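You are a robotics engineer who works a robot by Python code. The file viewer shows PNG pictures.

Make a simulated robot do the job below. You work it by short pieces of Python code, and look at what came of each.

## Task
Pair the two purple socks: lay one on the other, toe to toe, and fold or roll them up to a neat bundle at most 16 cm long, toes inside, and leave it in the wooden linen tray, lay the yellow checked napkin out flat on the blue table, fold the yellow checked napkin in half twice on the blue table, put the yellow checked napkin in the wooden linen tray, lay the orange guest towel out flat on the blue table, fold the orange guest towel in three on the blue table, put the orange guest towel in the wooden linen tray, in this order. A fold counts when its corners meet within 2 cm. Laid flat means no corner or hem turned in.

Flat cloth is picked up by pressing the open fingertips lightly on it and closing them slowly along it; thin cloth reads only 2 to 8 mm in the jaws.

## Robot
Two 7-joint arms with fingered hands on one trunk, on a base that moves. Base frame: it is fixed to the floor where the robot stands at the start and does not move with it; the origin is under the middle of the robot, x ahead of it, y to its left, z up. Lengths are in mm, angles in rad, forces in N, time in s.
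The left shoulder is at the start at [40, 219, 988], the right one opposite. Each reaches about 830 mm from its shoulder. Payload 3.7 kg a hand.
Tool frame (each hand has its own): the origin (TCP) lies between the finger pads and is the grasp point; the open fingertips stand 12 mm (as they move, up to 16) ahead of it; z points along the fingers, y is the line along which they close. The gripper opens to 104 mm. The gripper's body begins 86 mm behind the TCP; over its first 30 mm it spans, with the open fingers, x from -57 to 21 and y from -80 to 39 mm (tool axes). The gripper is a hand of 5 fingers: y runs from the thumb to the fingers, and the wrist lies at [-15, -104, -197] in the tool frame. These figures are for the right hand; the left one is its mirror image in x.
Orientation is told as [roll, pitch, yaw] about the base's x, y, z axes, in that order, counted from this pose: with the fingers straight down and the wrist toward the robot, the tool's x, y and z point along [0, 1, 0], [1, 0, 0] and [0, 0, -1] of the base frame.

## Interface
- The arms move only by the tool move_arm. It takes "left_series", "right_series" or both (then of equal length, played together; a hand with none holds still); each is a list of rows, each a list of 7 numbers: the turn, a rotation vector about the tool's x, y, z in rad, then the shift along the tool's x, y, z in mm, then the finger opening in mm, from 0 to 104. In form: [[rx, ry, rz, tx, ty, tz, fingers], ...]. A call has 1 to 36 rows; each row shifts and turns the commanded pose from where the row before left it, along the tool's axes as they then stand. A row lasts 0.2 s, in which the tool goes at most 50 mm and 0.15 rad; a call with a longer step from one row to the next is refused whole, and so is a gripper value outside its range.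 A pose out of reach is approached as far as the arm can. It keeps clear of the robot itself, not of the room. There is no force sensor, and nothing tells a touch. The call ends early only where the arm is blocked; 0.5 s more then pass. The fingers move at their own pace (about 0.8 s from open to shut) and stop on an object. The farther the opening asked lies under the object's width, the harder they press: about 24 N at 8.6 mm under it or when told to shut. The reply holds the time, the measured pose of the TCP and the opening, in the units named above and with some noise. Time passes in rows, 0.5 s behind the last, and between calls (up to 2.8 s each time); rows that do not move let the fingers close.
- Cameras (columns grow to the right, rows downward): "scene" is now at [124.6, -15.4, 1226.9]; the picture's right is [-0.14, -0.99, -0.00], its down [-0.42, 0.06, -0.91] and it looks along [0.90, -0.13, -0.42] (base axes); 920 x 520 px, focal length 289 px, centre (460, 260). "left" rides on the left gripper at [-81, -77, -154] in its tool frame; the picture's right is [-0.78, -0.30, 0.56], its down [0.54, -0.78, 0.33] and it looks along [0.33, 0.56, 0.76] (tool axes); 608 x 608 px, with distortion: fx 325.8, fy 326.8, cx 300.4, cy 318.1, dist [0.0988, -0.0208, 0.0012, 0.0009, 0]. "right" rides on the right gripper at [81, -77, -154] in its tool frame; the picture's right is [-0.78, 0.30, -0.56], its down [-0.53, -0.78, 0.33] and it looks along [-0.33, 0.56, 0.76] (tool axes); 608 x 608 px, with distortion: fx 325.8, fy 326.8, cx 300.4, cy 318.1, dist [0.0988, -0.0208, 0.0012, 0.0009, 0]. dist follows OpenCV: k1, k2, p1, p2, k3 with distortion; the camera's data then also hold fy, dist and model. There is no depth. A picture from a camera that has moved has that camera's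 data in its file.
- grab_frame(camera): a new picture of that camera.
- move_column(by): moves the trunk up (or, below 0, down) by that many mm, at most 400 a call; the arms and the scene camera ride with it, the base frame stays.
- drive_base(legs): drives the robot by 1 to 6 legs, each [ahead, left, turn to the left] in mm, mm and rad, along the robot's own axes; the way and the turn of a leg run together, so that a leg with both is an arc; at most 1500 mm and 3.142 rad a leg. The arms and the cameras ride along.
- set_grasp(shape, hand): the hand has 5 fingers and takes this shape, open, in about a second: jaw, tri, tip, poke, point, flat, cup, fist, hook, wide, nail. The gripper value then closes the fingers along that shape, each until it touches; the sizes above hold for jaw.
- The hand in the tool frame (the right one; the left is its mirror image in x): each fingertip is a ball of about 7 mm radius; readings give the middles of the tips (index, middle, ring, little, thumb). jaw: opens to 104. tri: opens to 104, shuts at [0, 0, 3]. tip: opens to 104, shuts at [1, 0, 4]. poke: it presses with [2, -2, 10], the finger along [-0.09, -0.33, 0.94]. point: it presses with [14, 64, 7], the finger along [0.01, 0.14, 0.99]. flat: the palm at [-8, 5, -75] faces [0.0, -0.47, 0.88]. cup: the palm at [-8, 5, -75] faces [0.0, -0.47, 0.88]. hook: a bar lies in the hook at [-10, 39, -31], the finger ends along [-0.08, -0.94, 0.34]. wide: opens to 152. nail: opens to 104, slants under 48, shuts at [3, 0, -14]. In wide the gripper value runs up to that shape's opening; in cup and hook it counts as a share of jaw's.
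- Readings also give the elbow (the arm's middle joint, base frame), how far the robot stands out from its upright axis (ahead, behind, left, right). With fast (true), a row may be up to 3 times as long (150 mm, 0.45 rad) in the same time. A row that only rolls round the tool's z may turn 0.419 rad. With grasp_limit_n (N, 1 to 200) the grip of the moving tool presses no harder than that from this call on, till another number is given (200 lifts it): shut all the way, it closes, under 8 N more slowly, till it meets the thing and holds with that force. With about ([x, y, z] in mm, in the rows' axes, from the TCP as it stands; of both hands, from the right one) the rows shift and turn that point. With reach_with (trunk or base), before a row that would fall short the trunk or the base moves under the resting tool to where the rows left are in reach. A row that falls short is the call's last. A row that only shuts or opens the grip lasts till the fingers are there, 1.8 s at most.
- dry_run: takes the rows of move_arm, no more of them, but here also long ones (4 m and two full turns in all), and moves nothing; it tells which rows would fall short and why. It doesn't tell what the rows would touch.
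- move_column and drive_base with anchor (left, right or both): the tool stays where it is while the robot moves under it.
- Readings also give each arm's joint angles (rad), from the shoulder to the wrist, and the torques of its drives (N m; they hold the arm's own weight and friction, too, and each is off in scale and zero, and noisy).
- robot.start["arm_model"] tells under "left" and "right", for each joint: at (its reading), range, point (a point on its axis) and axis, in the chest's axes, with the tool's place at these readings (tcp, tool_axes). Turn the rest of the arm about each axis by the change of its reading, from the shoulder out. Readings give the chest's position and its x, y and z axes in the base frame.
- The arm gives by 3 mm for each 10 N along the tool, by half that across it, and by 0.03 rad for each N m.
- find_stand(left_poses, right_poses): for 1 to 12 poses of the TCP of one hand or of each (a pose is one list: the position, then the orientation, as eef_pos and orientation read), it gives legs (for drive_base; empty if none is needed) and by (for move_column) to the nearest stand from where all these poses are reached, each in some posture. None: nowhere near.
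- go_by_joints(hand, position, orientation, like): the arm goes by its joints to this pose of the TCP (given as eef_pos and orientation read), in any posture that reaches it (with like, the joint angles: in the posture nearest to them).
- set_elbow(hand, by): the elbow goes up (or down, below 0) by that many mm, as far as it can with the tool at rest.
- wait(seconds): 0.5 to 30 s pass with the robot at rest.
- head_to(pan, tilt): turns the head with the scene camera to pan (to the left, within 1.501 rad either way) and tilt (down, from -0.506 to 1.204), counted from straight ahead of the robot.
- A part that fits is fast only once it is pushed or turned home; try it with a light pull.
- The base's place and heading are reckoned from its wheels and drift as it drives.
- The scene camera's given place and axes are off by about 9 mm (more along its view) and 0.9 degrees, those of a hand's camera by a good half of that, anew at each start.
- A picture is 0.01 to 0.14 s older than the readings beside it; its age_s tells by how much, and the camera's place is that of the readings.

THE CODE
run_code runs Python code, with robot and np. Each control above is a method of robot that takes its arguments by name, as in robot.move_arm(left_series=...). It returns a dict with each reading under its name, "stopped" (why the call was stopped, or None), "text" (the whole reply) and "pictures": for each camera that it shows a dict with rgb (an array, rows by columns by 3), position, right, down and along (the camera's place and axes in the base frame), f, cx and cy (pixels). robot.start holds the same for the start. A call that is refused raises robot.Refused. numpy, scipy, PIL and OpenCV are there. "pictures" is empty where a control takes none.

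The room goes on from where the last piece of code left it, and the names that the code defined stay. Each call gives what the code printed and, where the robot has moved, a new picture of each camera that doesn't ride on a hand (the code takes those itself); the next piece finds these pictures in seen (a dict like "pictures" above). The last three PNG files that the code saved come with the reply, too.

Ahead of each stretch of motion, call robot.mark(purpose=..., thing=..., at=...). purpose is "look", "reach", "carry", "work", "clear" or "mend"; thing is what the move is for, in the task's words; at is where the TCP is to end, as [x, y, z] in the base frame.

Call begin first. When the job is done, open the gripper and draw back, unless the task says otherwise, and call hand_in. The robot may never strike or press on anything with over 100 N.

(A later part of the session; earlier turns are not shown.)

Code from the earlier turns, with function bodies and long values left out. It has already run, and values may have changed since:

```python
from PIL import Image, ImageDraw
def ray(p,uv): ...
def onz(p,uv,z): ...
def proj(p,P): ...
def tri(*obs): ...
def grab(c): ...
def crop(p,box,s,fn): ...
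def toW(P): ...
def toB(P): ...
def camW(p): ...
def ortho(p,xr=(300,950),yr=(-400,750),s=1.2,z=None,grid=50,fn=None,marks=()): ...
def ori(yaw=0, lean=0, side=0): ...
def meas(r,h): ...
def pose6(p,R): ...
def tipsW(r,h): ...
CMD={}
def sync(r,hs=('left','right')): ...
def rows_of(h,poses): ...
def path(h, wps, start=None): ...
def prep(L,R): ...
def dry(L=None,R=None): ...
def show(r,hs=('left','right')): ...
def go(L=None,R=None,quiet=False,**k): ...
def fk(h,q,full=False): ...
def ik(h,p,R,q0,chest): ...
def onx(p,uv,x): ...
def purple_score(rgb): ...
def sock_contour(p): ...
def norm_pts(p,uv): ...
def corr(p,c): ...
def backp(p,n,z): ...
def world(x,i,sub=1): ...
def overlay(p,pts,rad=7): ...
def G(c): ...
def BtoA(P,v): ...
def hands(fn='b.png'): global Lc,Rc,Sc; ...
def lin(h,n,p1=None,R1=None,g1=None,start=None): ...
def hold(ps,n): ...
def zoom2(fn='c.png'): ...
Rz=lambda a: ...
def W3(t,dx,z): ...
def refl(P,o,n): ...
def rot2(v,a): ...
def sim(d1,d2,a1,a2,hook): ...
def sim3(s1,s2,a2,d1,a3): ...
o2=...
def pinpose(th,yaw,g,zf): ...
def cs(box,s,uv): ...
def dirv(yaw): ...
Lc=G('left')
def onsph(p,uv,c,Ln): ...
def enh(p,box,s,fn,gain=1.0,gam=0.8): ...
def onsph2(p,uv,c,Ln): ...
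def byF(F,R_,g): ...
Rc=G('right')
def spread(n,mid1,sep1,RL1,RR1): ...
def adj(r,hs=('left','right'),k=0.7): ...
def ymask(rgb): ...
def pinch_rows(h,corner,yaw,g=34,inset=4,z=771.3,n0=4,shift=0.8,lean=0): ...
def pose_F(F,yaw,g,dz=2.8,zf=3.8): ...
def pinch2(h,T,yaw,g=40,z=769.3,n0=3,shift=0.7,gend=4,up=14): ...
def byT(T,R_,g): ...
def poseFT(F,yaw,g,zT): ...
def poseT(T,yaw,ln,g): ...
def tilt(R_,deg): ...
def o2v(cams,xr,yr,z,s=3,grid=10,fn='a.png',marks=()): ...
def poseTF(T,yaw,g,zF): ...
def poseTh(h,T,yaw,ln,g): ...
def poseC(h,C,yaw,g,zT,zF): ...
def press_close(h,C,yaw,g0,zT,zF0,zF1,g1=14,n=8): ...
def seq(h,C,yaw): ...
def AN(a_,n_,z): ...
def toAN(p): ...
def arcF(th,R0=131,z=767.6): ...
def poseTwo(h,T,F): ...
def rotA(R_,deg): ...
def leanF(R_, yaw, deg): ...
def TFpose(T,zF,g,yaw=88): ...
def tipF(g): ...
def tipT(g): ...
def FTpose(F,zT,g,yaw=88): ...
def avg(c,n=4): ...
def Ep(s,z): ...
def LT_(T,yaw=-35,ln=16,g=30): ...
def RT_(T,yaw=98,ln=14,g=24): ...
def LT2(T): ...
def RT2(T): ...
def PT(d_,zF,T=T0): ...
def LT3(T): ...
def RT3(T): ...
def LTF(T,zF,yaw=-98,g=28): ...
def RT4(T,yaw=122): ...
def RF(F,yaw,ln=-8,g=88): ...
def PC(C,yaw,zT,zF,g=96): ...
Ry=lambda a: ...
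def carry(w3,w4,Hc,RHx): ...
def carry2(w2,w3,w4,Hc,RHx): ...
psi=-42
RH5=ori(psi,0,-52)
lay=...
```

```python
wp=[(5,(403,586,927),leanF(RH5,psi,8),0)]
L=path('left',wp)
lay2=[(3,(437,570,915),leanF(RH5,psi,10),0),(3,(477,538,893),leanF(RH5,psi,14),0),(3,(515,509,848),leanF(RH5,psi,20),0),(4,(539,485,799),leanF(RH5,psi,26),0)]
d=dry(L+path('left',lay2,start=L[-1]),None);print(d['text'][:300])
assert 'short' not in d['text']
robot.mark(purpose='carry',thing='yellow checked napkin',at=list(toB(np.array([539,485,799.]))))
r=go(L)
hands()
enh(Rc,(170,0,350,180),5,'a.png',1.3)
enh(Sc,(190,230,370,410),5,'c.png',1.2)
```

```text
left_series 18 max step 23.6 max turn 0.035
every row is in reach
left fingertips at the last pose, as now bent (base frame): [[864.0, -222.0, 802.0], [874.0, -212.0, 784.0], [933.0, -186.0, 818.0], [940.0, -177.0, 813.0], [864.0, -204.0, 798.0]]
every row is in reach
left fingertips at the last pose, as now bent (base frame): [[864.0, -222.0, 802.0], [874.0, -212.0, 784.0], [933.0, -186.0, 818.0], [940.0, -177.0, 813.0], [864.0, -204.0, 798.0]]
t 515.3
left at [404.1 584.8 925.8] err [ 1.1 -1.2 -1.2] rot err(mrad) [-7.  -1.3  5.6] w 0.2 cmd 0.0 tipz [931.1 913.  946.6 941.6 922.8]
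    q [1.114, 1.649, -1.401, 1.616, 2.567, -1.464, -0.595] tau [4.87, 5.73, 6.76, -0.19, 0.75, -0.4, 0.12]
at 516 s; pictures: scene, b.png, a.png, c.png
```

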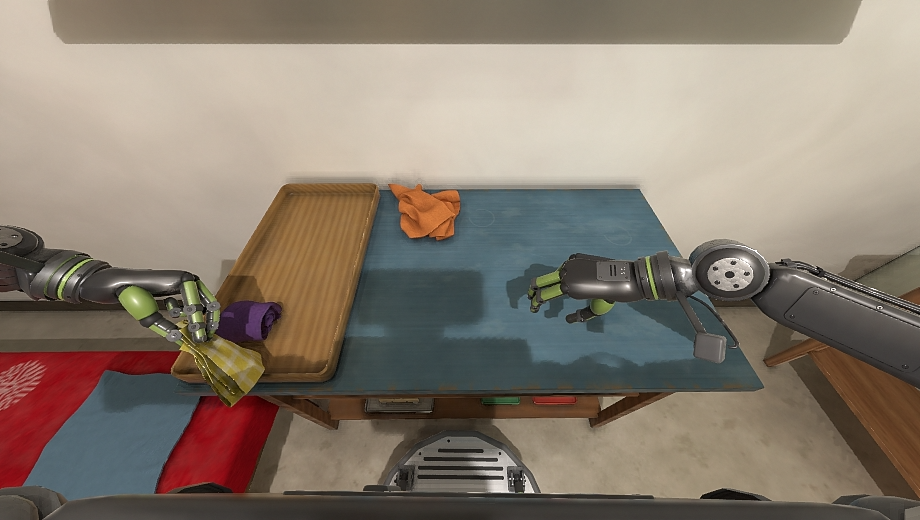

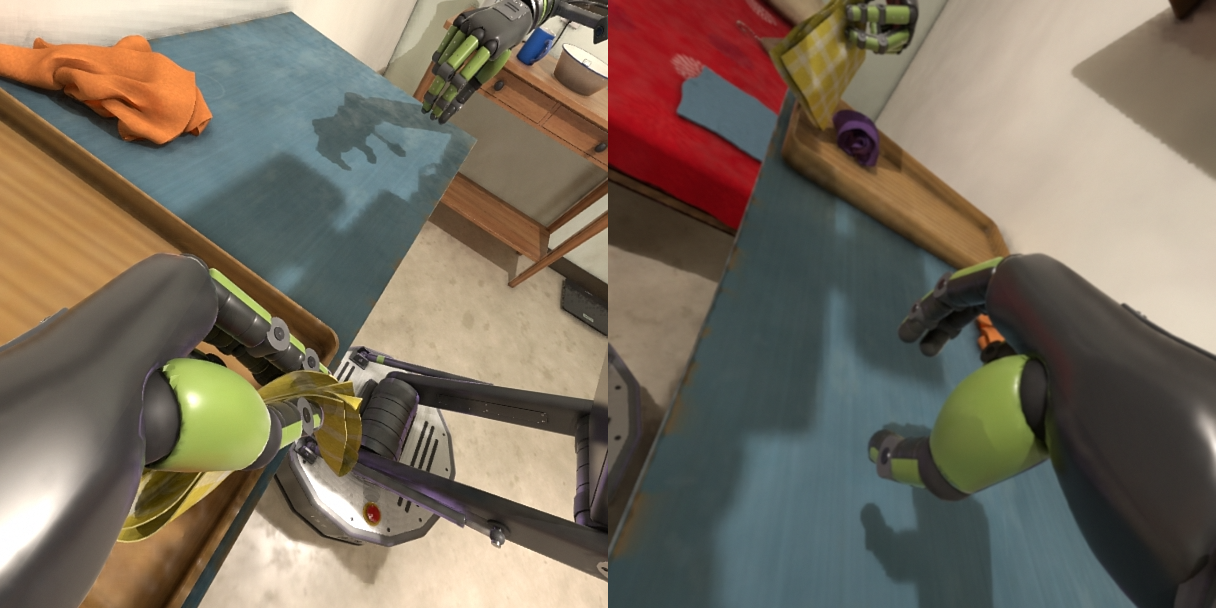

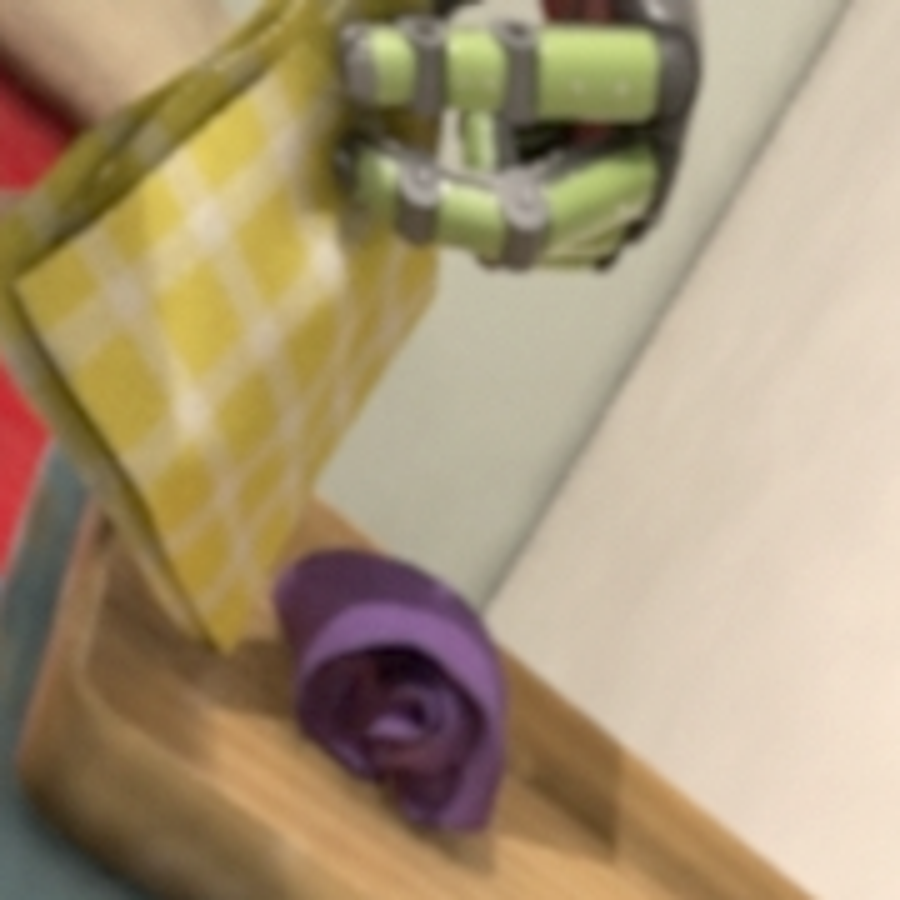

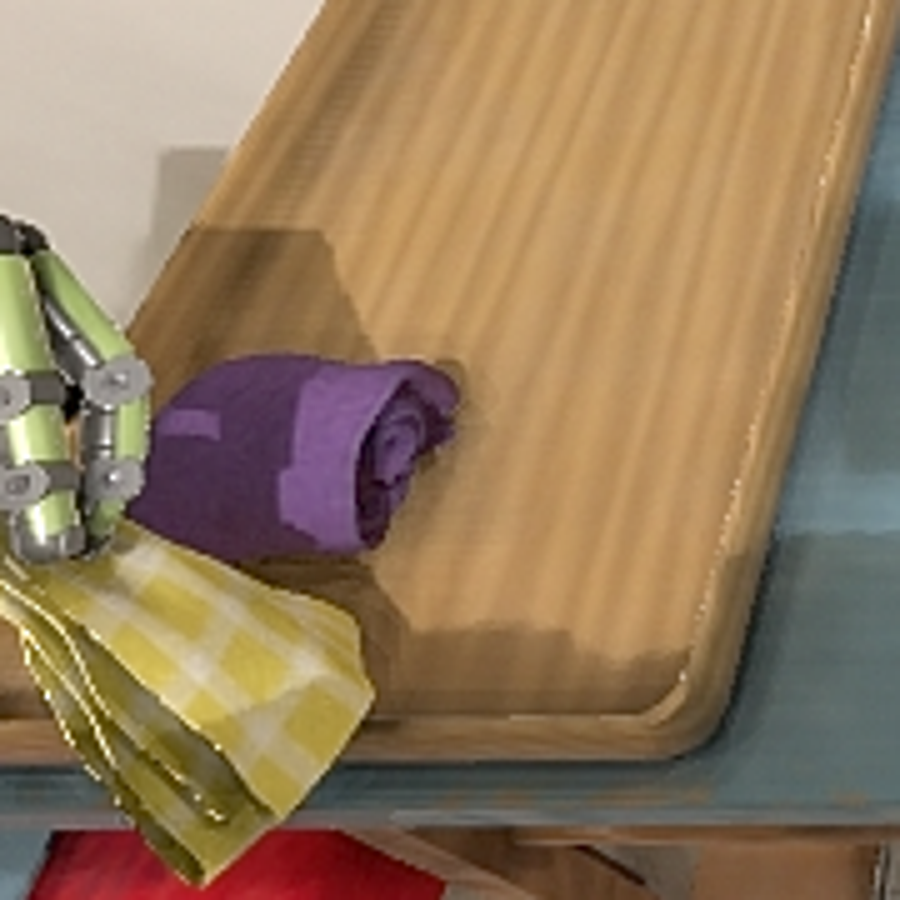

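```python
print(tri((Rc,cs((170,0),5,(230,652))),(Sc,cs((190,230),5,(355,625)))))
print(tri((Rc,cs((170,0),5,(18,285))),(Sc,cs((190,230),5,(283,818)))))
print('sock',tri((Rc,cs((170,0),5,(415,712))),(Sc,cs((190,230),5,(405,440)))))
print('sock',tri((Rc,cs((170,0),5,(305,690))),(Sc,cs((190,230),5,(365,535)))))
print('sock',tri((Rc,cs((170,0),5,(480,828))),(Sc,cs((190,230),5,(455,385)))))
```

```text
(array([435.8, 587.9, 776.9]), [2.6, 2.6])
(array([348.6, 538. , 841.6]), [0.1, 0.1])
sock (array([497.4, 582.1, 802.3]), [0.6, 0.6])
sock (array([466.5, 596.3, 780.3]), [1.2, 1.2])
sock (array([537.3, 588.2, 779.9]), [1.7, 1.7])
at 516 s; pictures: none, as the robot has not moved
```

```python
lay2=[(2,(418,578,915),leanF(RH5,psi,9),0),(2,(446,559,908),leanF(RH5,psi,11),0),(2,(480,534,888),leanF(RH5,psi,14),0),(3,(517,506,846),leanF(RH5,psi,20),0),(4,(540,486,801),leanF(RH5,psi,26),0)]
L=path('left',lay2)
d=dry(L,None);assert 'short' not in d['text']
r=go(L)
hands()
enh(Rc,(170,30,370,230),5,'a.png',1.3)
enh(Sc,(190,230,390,410),5,'c.png',1.2)
```

```text
left_series 13 max step 23.9 max turn 0.035
every row is in reach
left fingertips at the last pose, as now bent (base frame): [[866.0, -221.0, 804.0], [875.0, -211.0, 786.0], [934.0, -186.0, 820.0], [942.0, -176.0, 815.0], [865.0, -204.0, 800.0]]
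t 522.5
left at [540.  485.4 800. ] err [ 0.  -0.6 -1. ] rot err(mrad) [-10.9  -3.4   3.8] w 0.2 cmd 0.0 tipz [804.6 786.9 819.9 816.1 800.6]
    q [1.14, 1.004, -1.497, 1.203, 2.276, -1.353, -0.269] tau [11.81, 5.13, 5.64, 1.45, 0.72, -0.14, 0.01]
at 523 s; pictures: scene, b.png, a.png, c.png
```

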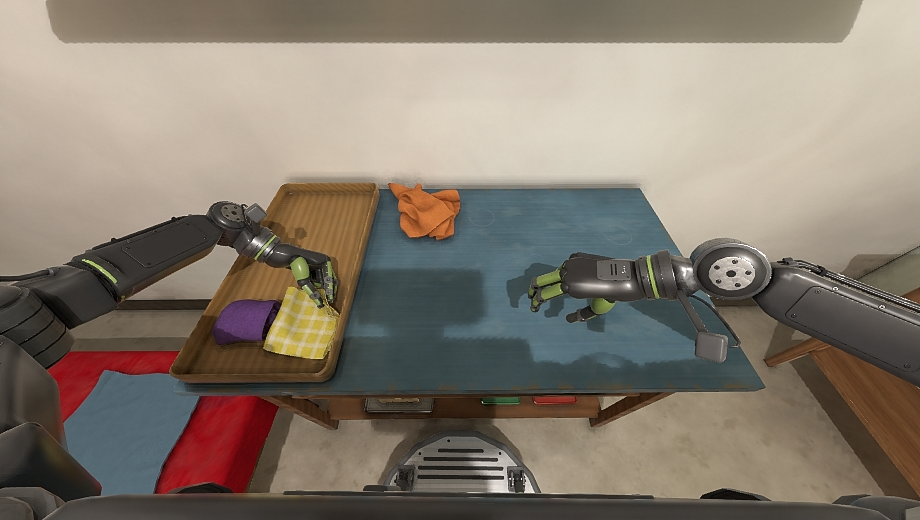

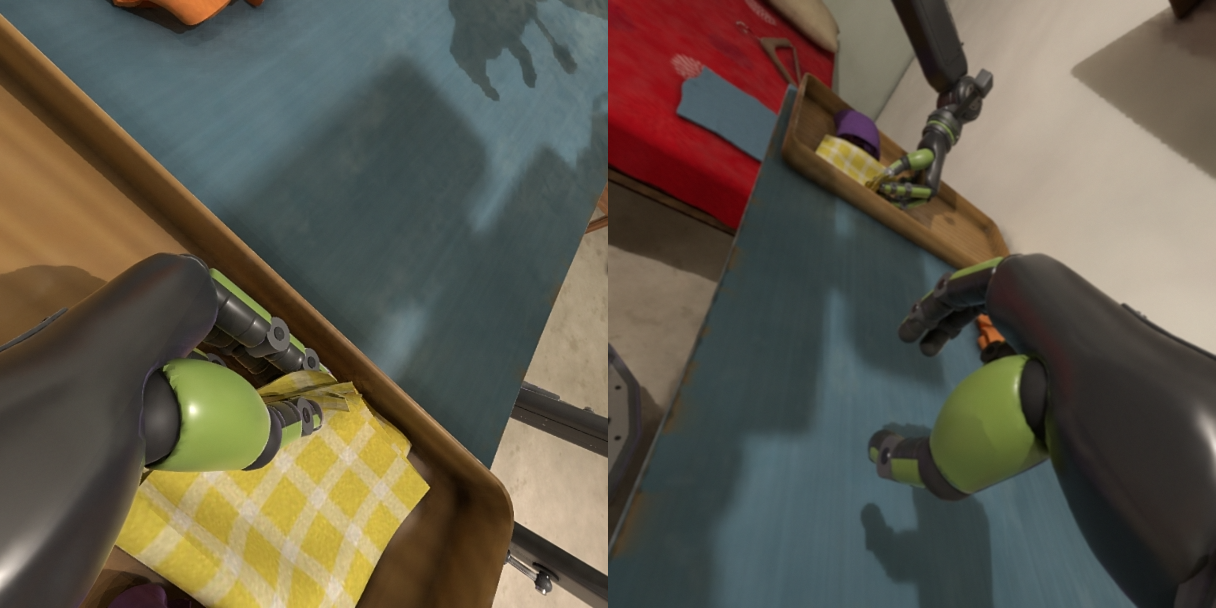

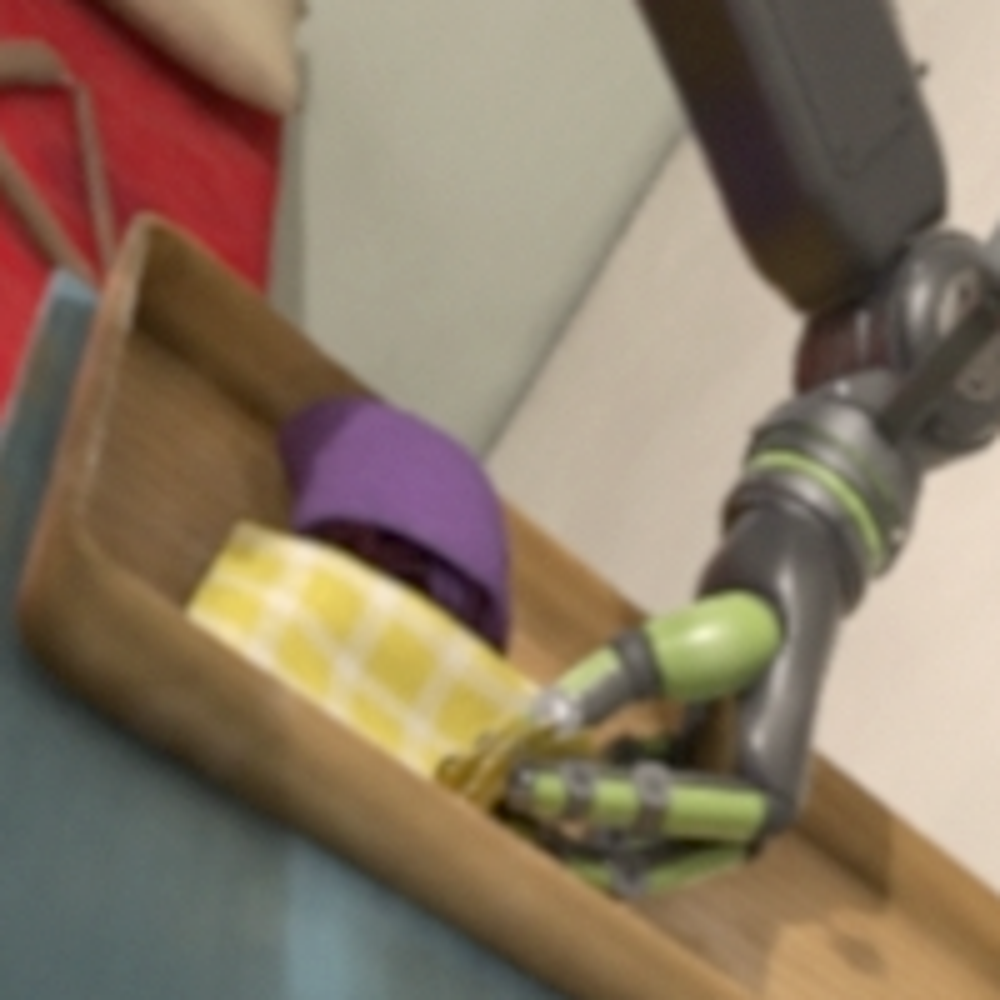

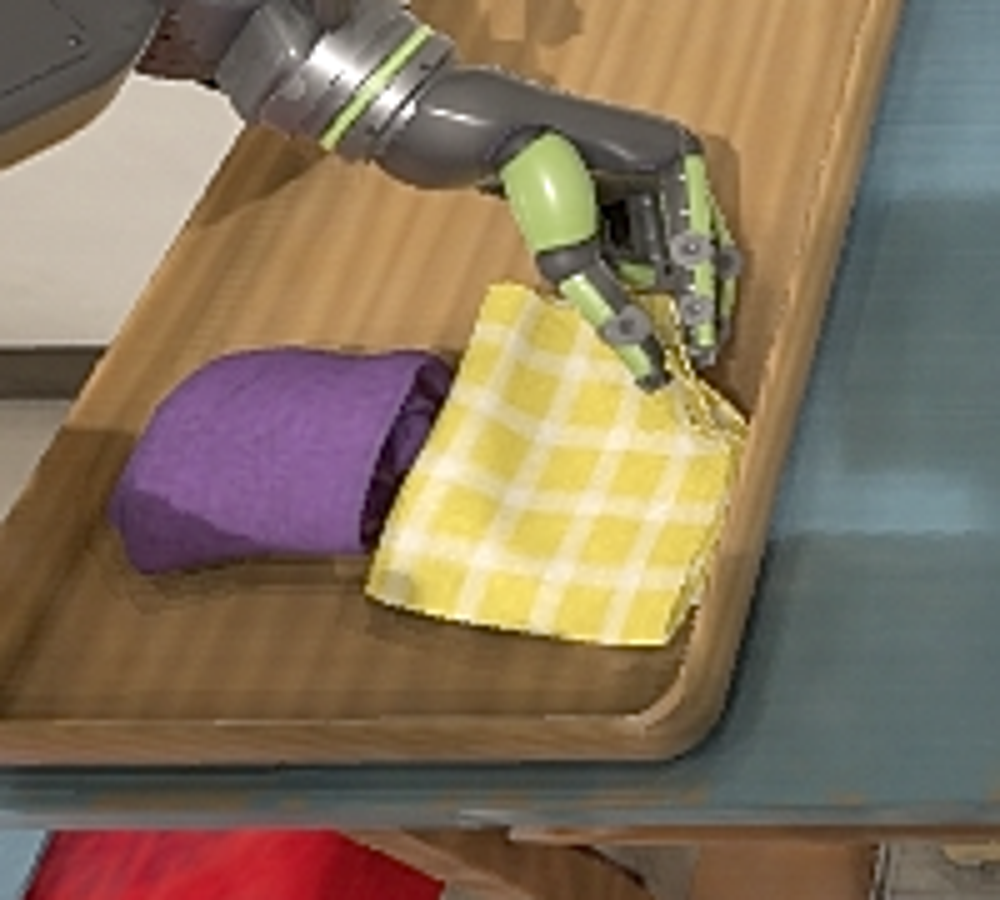

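```python
La=avg('left',4)
enh(La,(200,320,460,560),4,'a.png',1.2)
o2([La,Sc],(400,640),(420,640),772,s=3,fn='c.png')
print(tipsW(r,'left'))
print(CMD['left'][1])
```

```text
[[536.2 476.3 804.6]
 [540.7 487.9 786.9]
 [589.4 531.8 819.9]
 [593.6 543.3 816.1]
 [530.2 492.2 800.6]]
[[ 0.2  0.7 -0.7]
 [ 0.7 -0.6 -0.4]
 [-0.7 -0.4 -0.6]]
at 526 s; pictures: a.png, c.png
```

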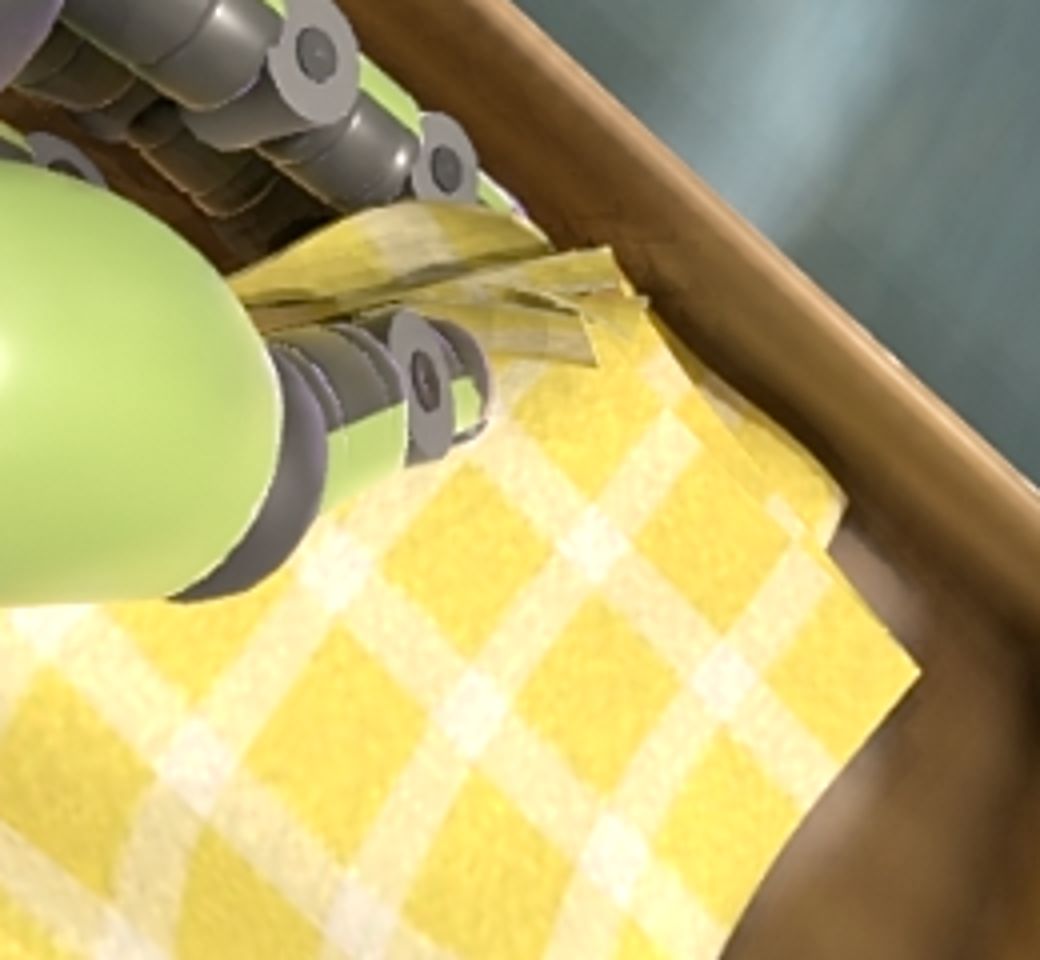

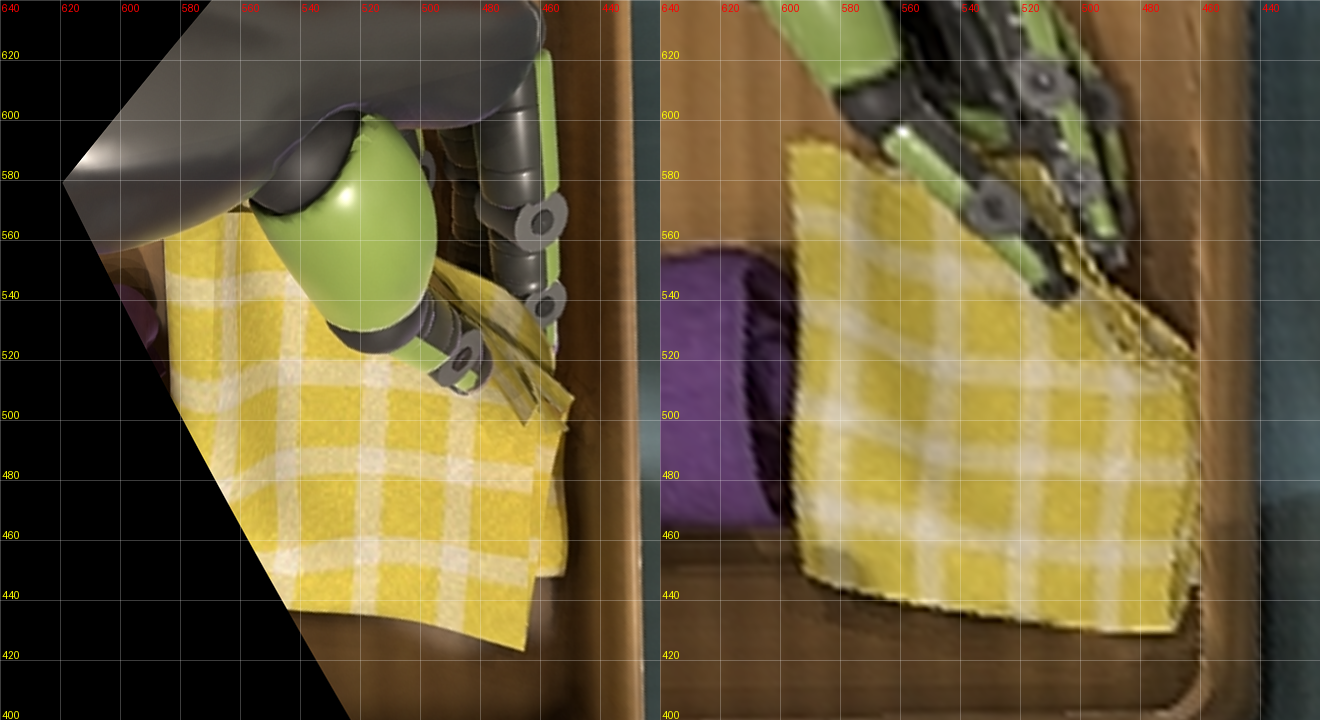

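```python
p0,R0,_=CMD['left']
wp=[(3,p0+[8,0,0],None,14),(4,p0+[42,0,0],None,20),(4,p0+[72,18,45],leanF(RH5,psi,20),24)]
L=path('left',wp)
d=dry(L,None);assert 'short' not in d['text']
robot.mark(purpose='clear',thing='yellow checked napkin',at=list(toB(p0+[72,18,45])))
r=go(L)
hands()
La=avg('left',4)
enh(La,(240,340,520,608),4,'a.png',1.2)
enh(Sc,(190,230,390,410),5,'c.png',1.2)
```

```text
left_series 11 max step 18.1 max turn 0.026
every row is in reach
left fingertips at the last pose, as now bent (base frame): [[939.0, -227.0, 850.0], [949.0, -218.0, 831.0], [1007.0, -190.0, 866.0], [1015.0, -181.0, 860.0], [939.0, -210.0, 844.0]]
t 531.9
left at [612.8 503.7 845.1] err [ 0.8 -0.3 -0.9] rot err(mrad) [-3.8  2.   3.6] w 23.4 cmd 24.0 tipz [843.  829.3 860.2 856.5 850.1]
    q [1.241, 0.815, -1.438, 0.787, 2.307, -1.564, -0.41] tau [14.6, 3.82, 5.45, 1.36, 0.7, -0.32, 0.12]
at 532 s; pictures: scene, b.png, a.png, c.png
```

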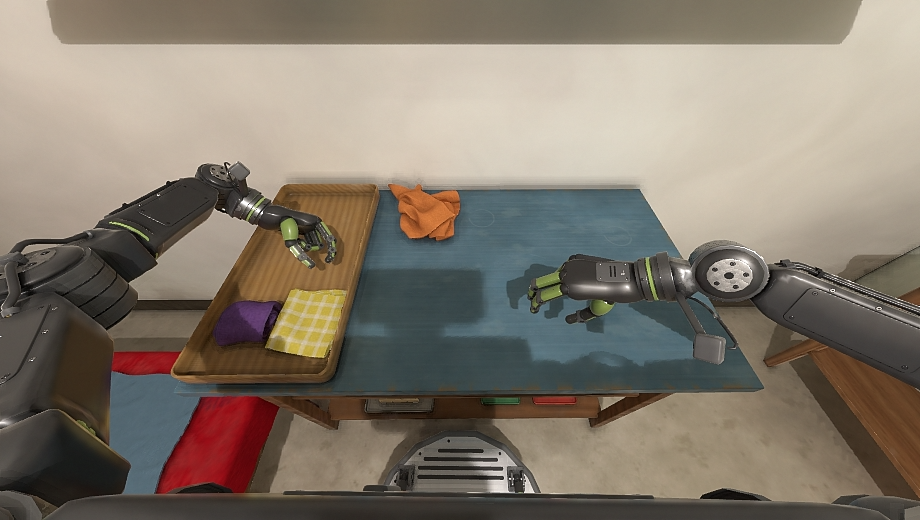

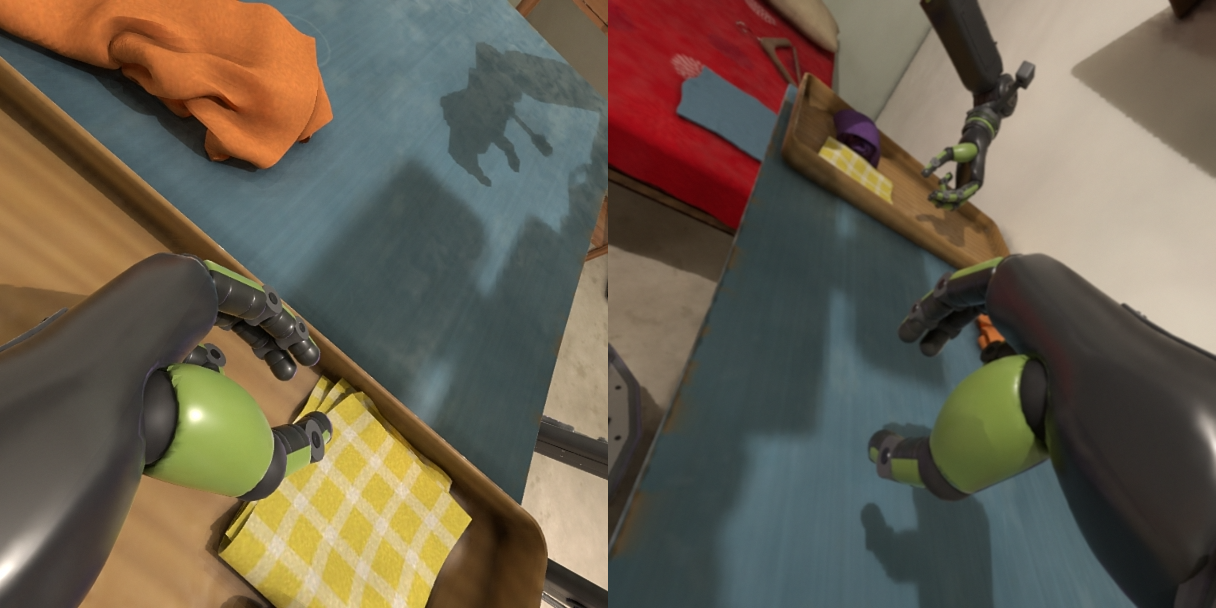

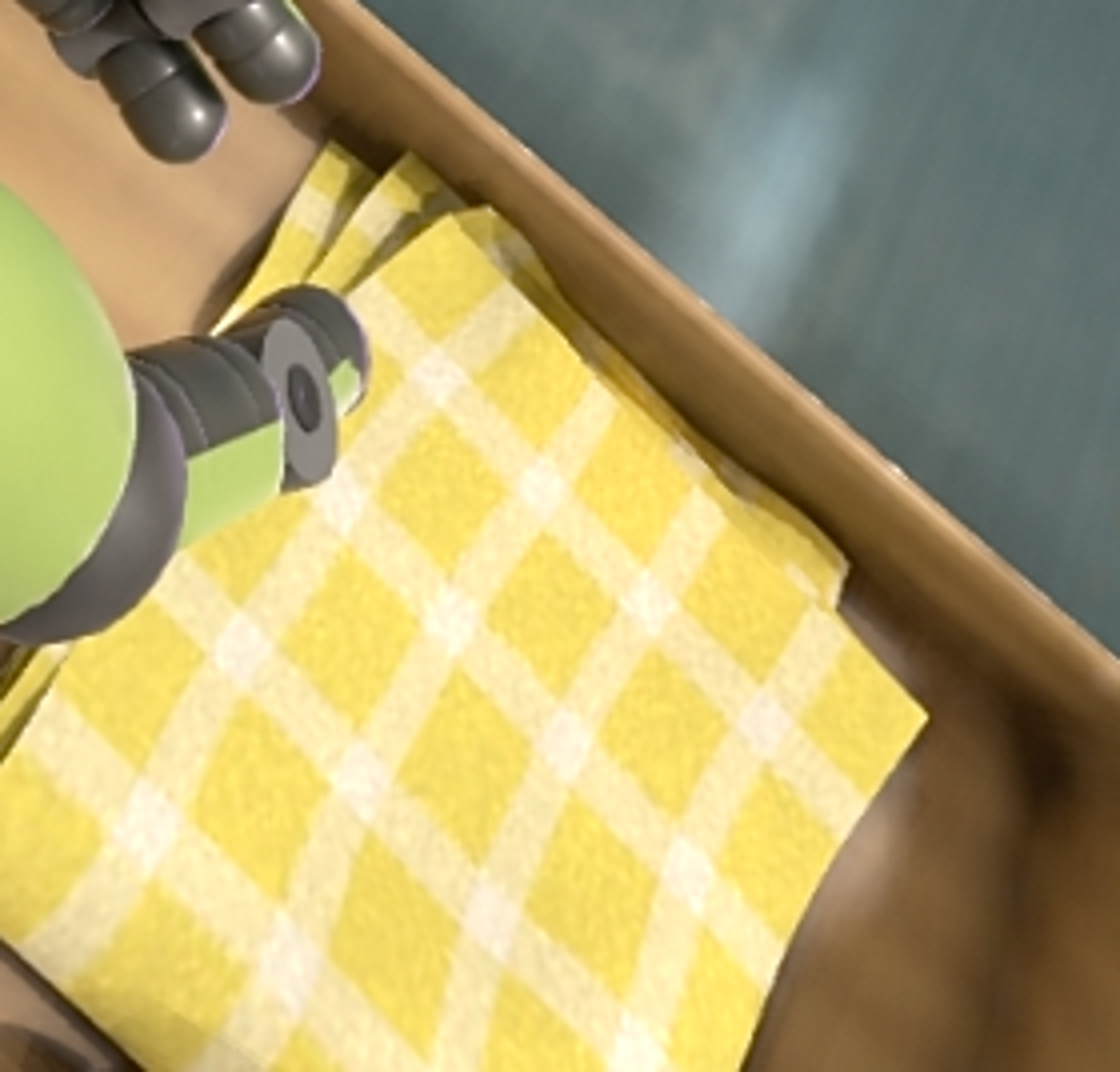

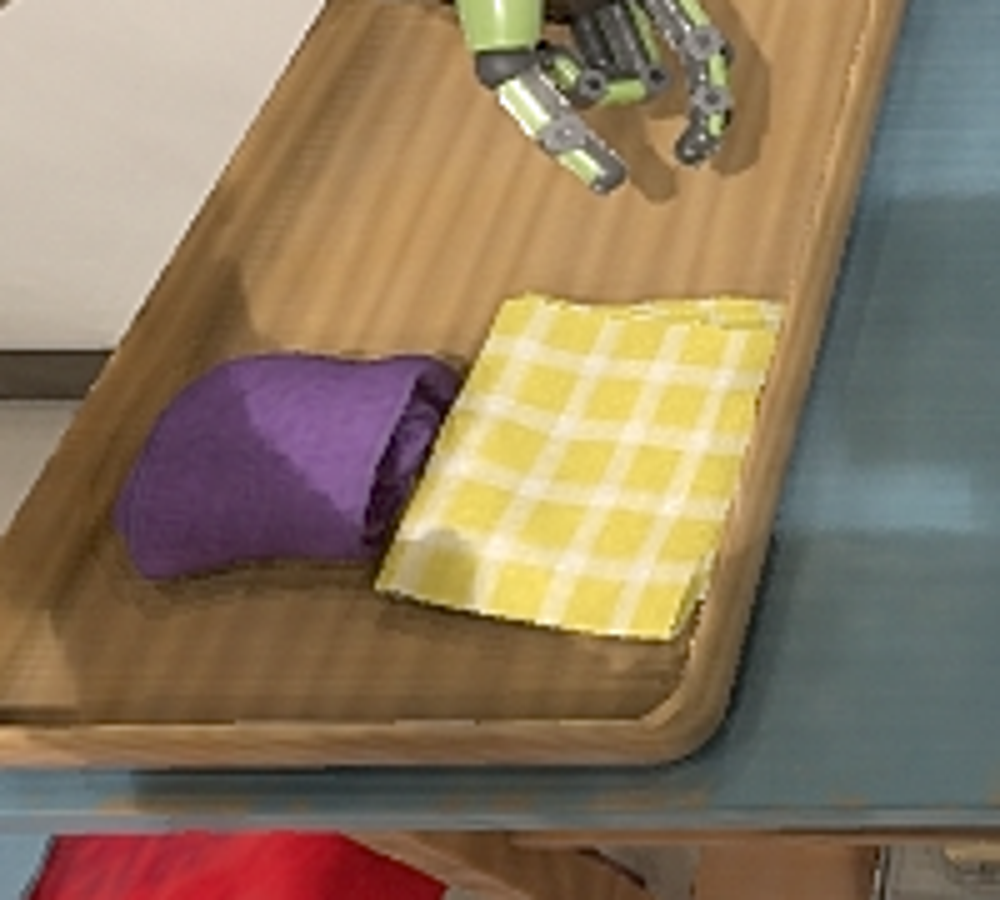

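```python
Sa=avg('scene',8);Ra=avg('right',8)
box=(240,340)
cor={'A':(333,142),'B':(410,152),'C':(488,206),'D':(452,215)}
for k,uv in cor.items():
    print(k,[np.round(onz(La,cs(box,4,uv),z),1) for z in (768,775,785)])
print(La['position'],Sa['position'])
enh(Sa,(310,275,360,315),20,'c.png',1.1)
enh(Ra,(255,165,305,215),20,'b.png',1.2)
enh(La,(300,360,390,440),12,'a.png',1.1)
```

```text
A [array([586.9, 456. , 768. ]), array([588.7, 459. , 775. ]), array([591.2, 463.4, 785. ])]
B [array([572.3, 446.1, 768. ]), array([574.6, 449.5, 775. ]), array([577.7, 454.2, 785. ])]
C [array([552.2, 443.5, 768. ]), array([555. , 446.9, 775. ]), array([559. , 451.8, 785. ])]
D [array([557.8, 450.5, 768. ]), array([560.4, 453.7, 775. ]), array([564.2, 458.3, 785. ])]
[ 648.9  561.5 1010.1] [ 235.9  206.6 1325.2]
at 532 s; pictures: c.png, b.png, a.png
```

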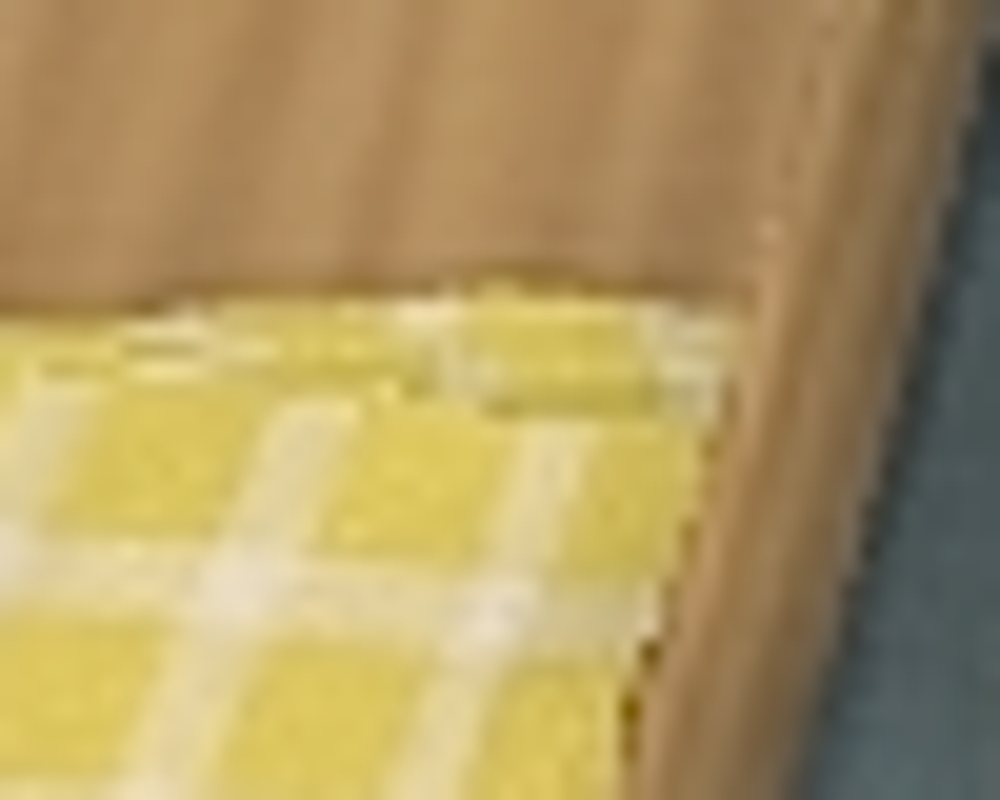

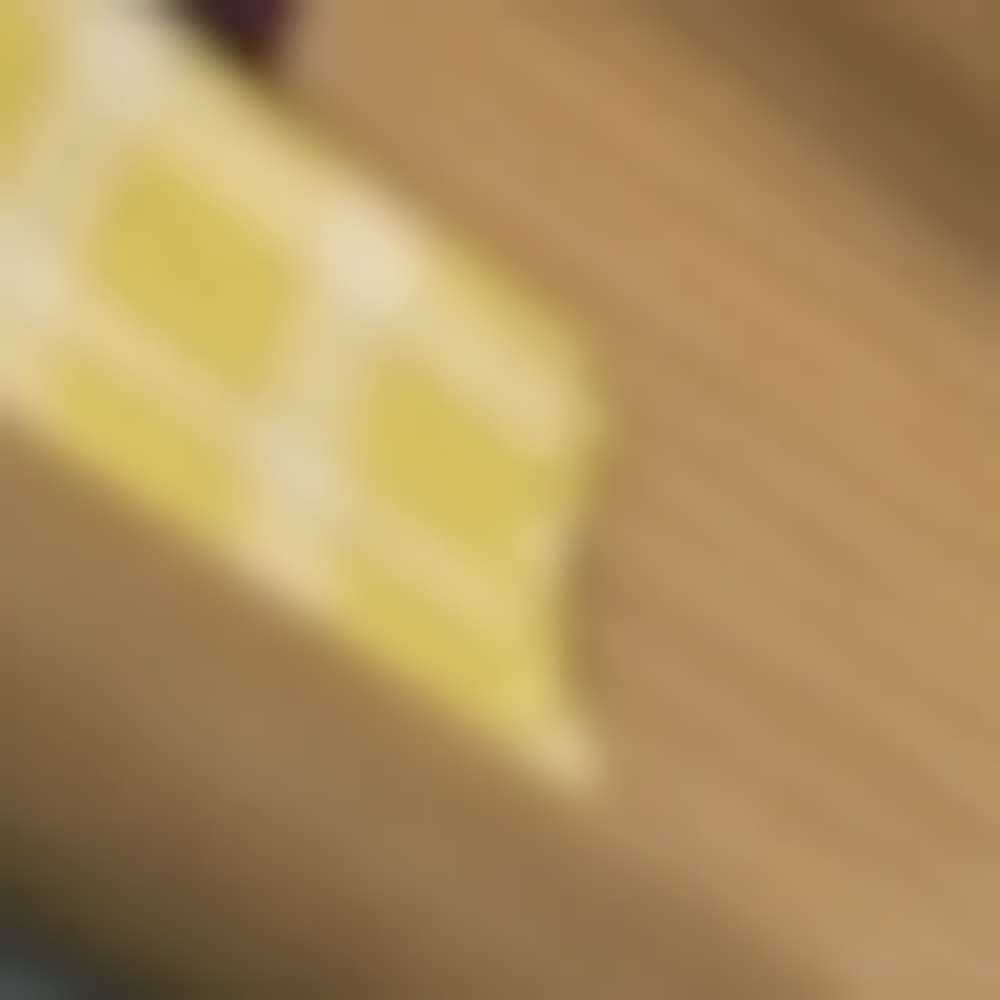

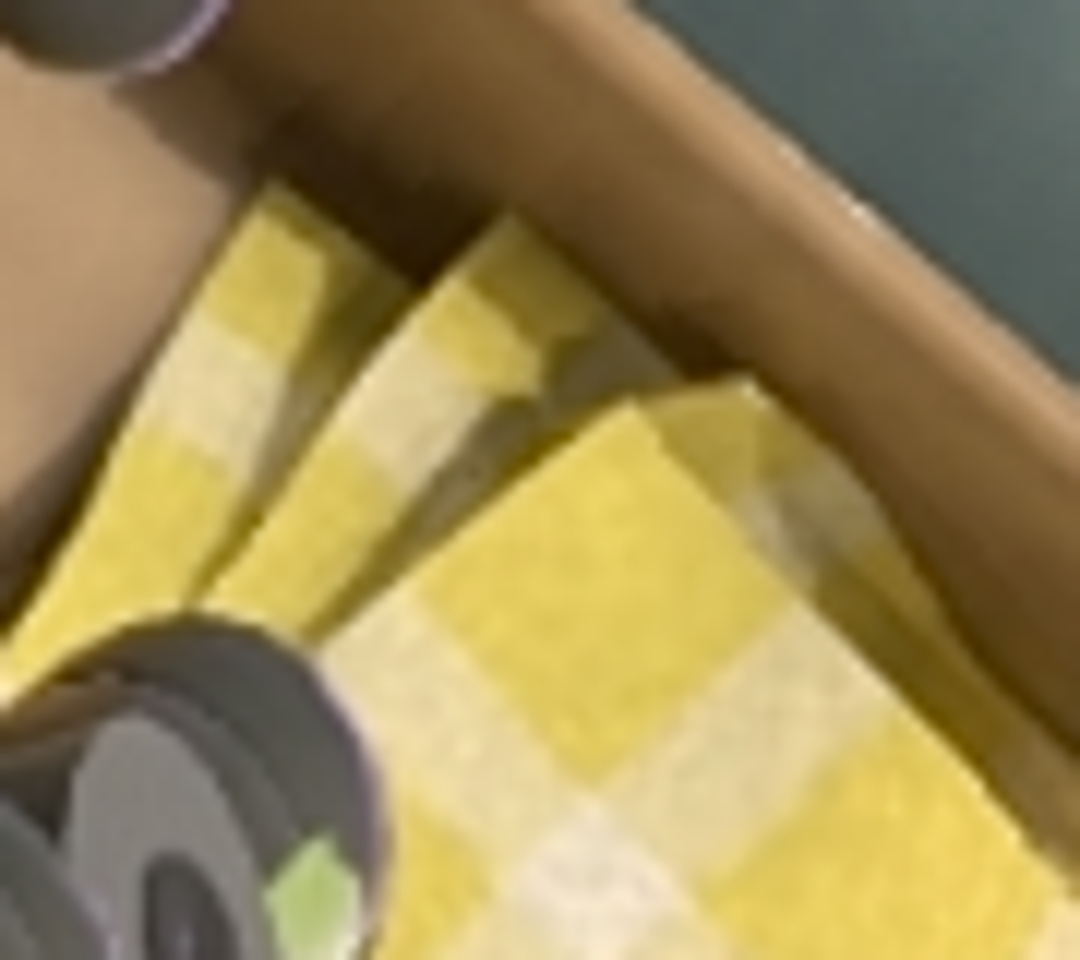

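```python
o2([La,Sa],(400,620),(425,625),775,s=4,fn='a.png')
enh(Sa,(255,280,355,370),10,'c.png',1.1)
enh(La,(200,440,400,608),5,'b.png',1.2)
```

```text
at 532 s; pictures: a.png, c.png, b.png
```

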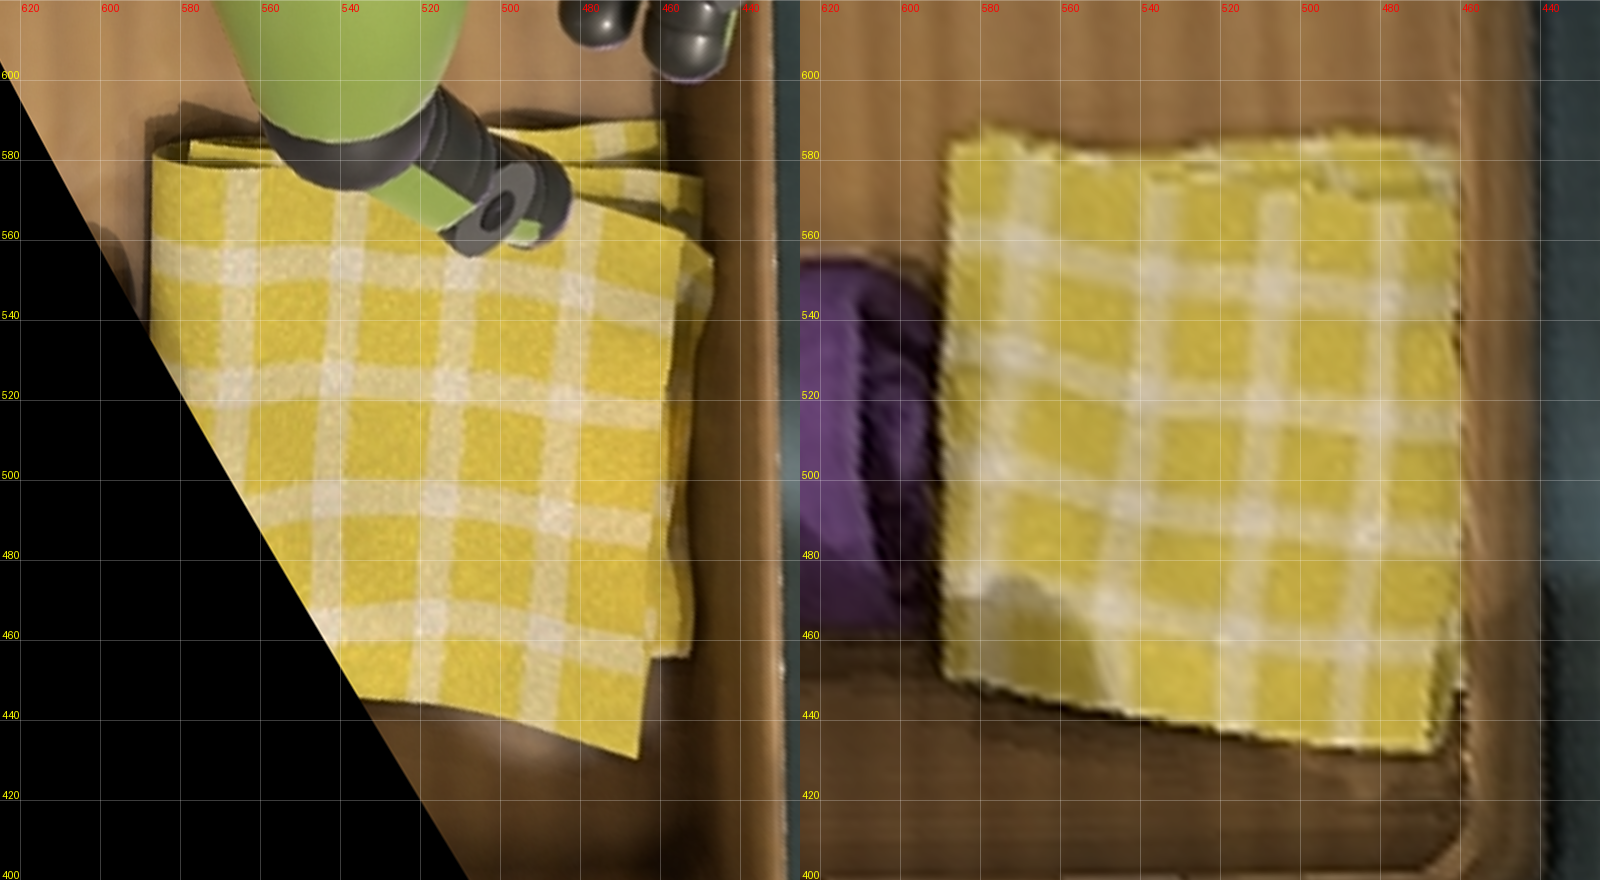

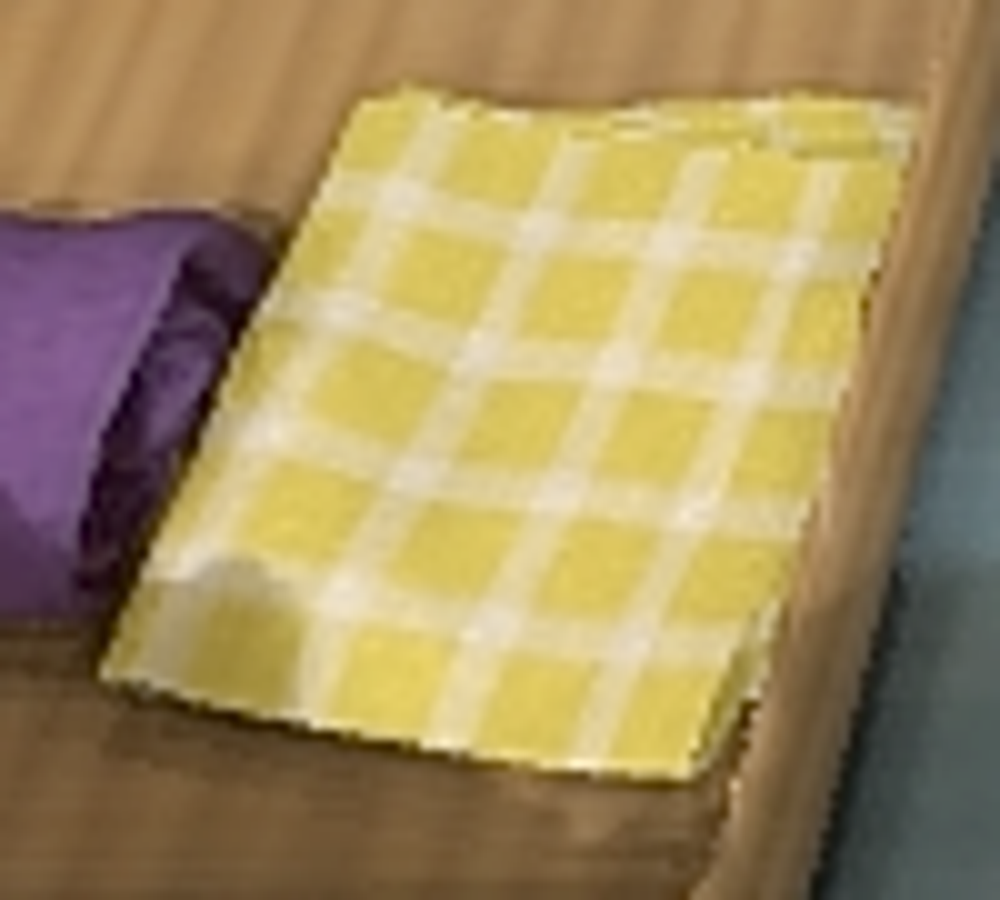

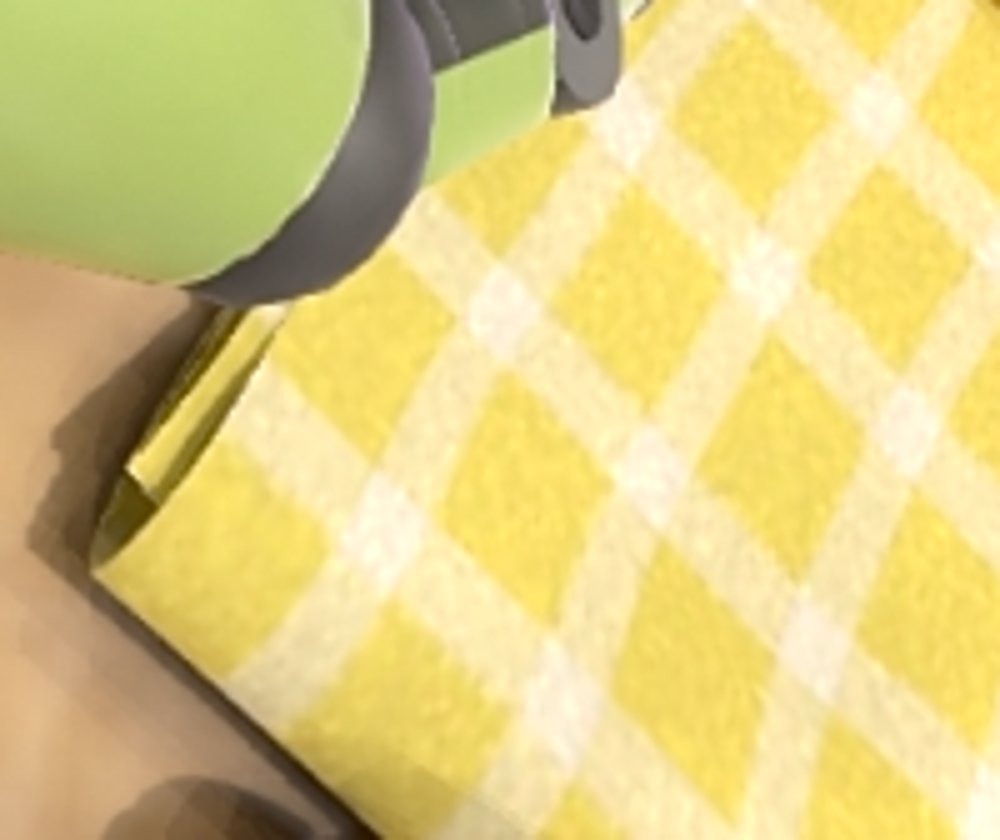

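```python
La0=La
a=poseTh('right',np.array([430,400,850.]),62,18,50)
b=poseTh('right',np.array([418,477,818.]),60,18,50)
c=poseTh('right',np.array([417,480,792.]),60,18,50)
print(a[0],b[0],c[0])
R_=path('right',[(9,)+tuple(a),(4,)+tuple(b),(3,)+tuple(c)])
d=dry(None,R_);print(d['text'][:200])
```

```text
[444.3 425.9 862.6] [433.2 502.3 830.6] [432.2 505.3 804.6]
right_series 16 max step 51.3 max turn 0.025
every row is in reach
right fingertips at the last pose, as now bent (base frame): [[796.0, -132.0, 810.0], [807.0, -146.0, 810.0], [776.0, -194.0, 854.0], [782.0, -205.0, 861.0], [754.0, -180.0, 791.0]]
every row is in reach
right fingertips at the last pose, as now bent (base frame): [[796.0, -132.0, 810.0], [807.0, -146.0, 810.0], [776.0, -194.0, 854.0], [782.0, -205.0, 861.0], [754.0, -180.0, 791.
at 532 s; pictures: scene
```

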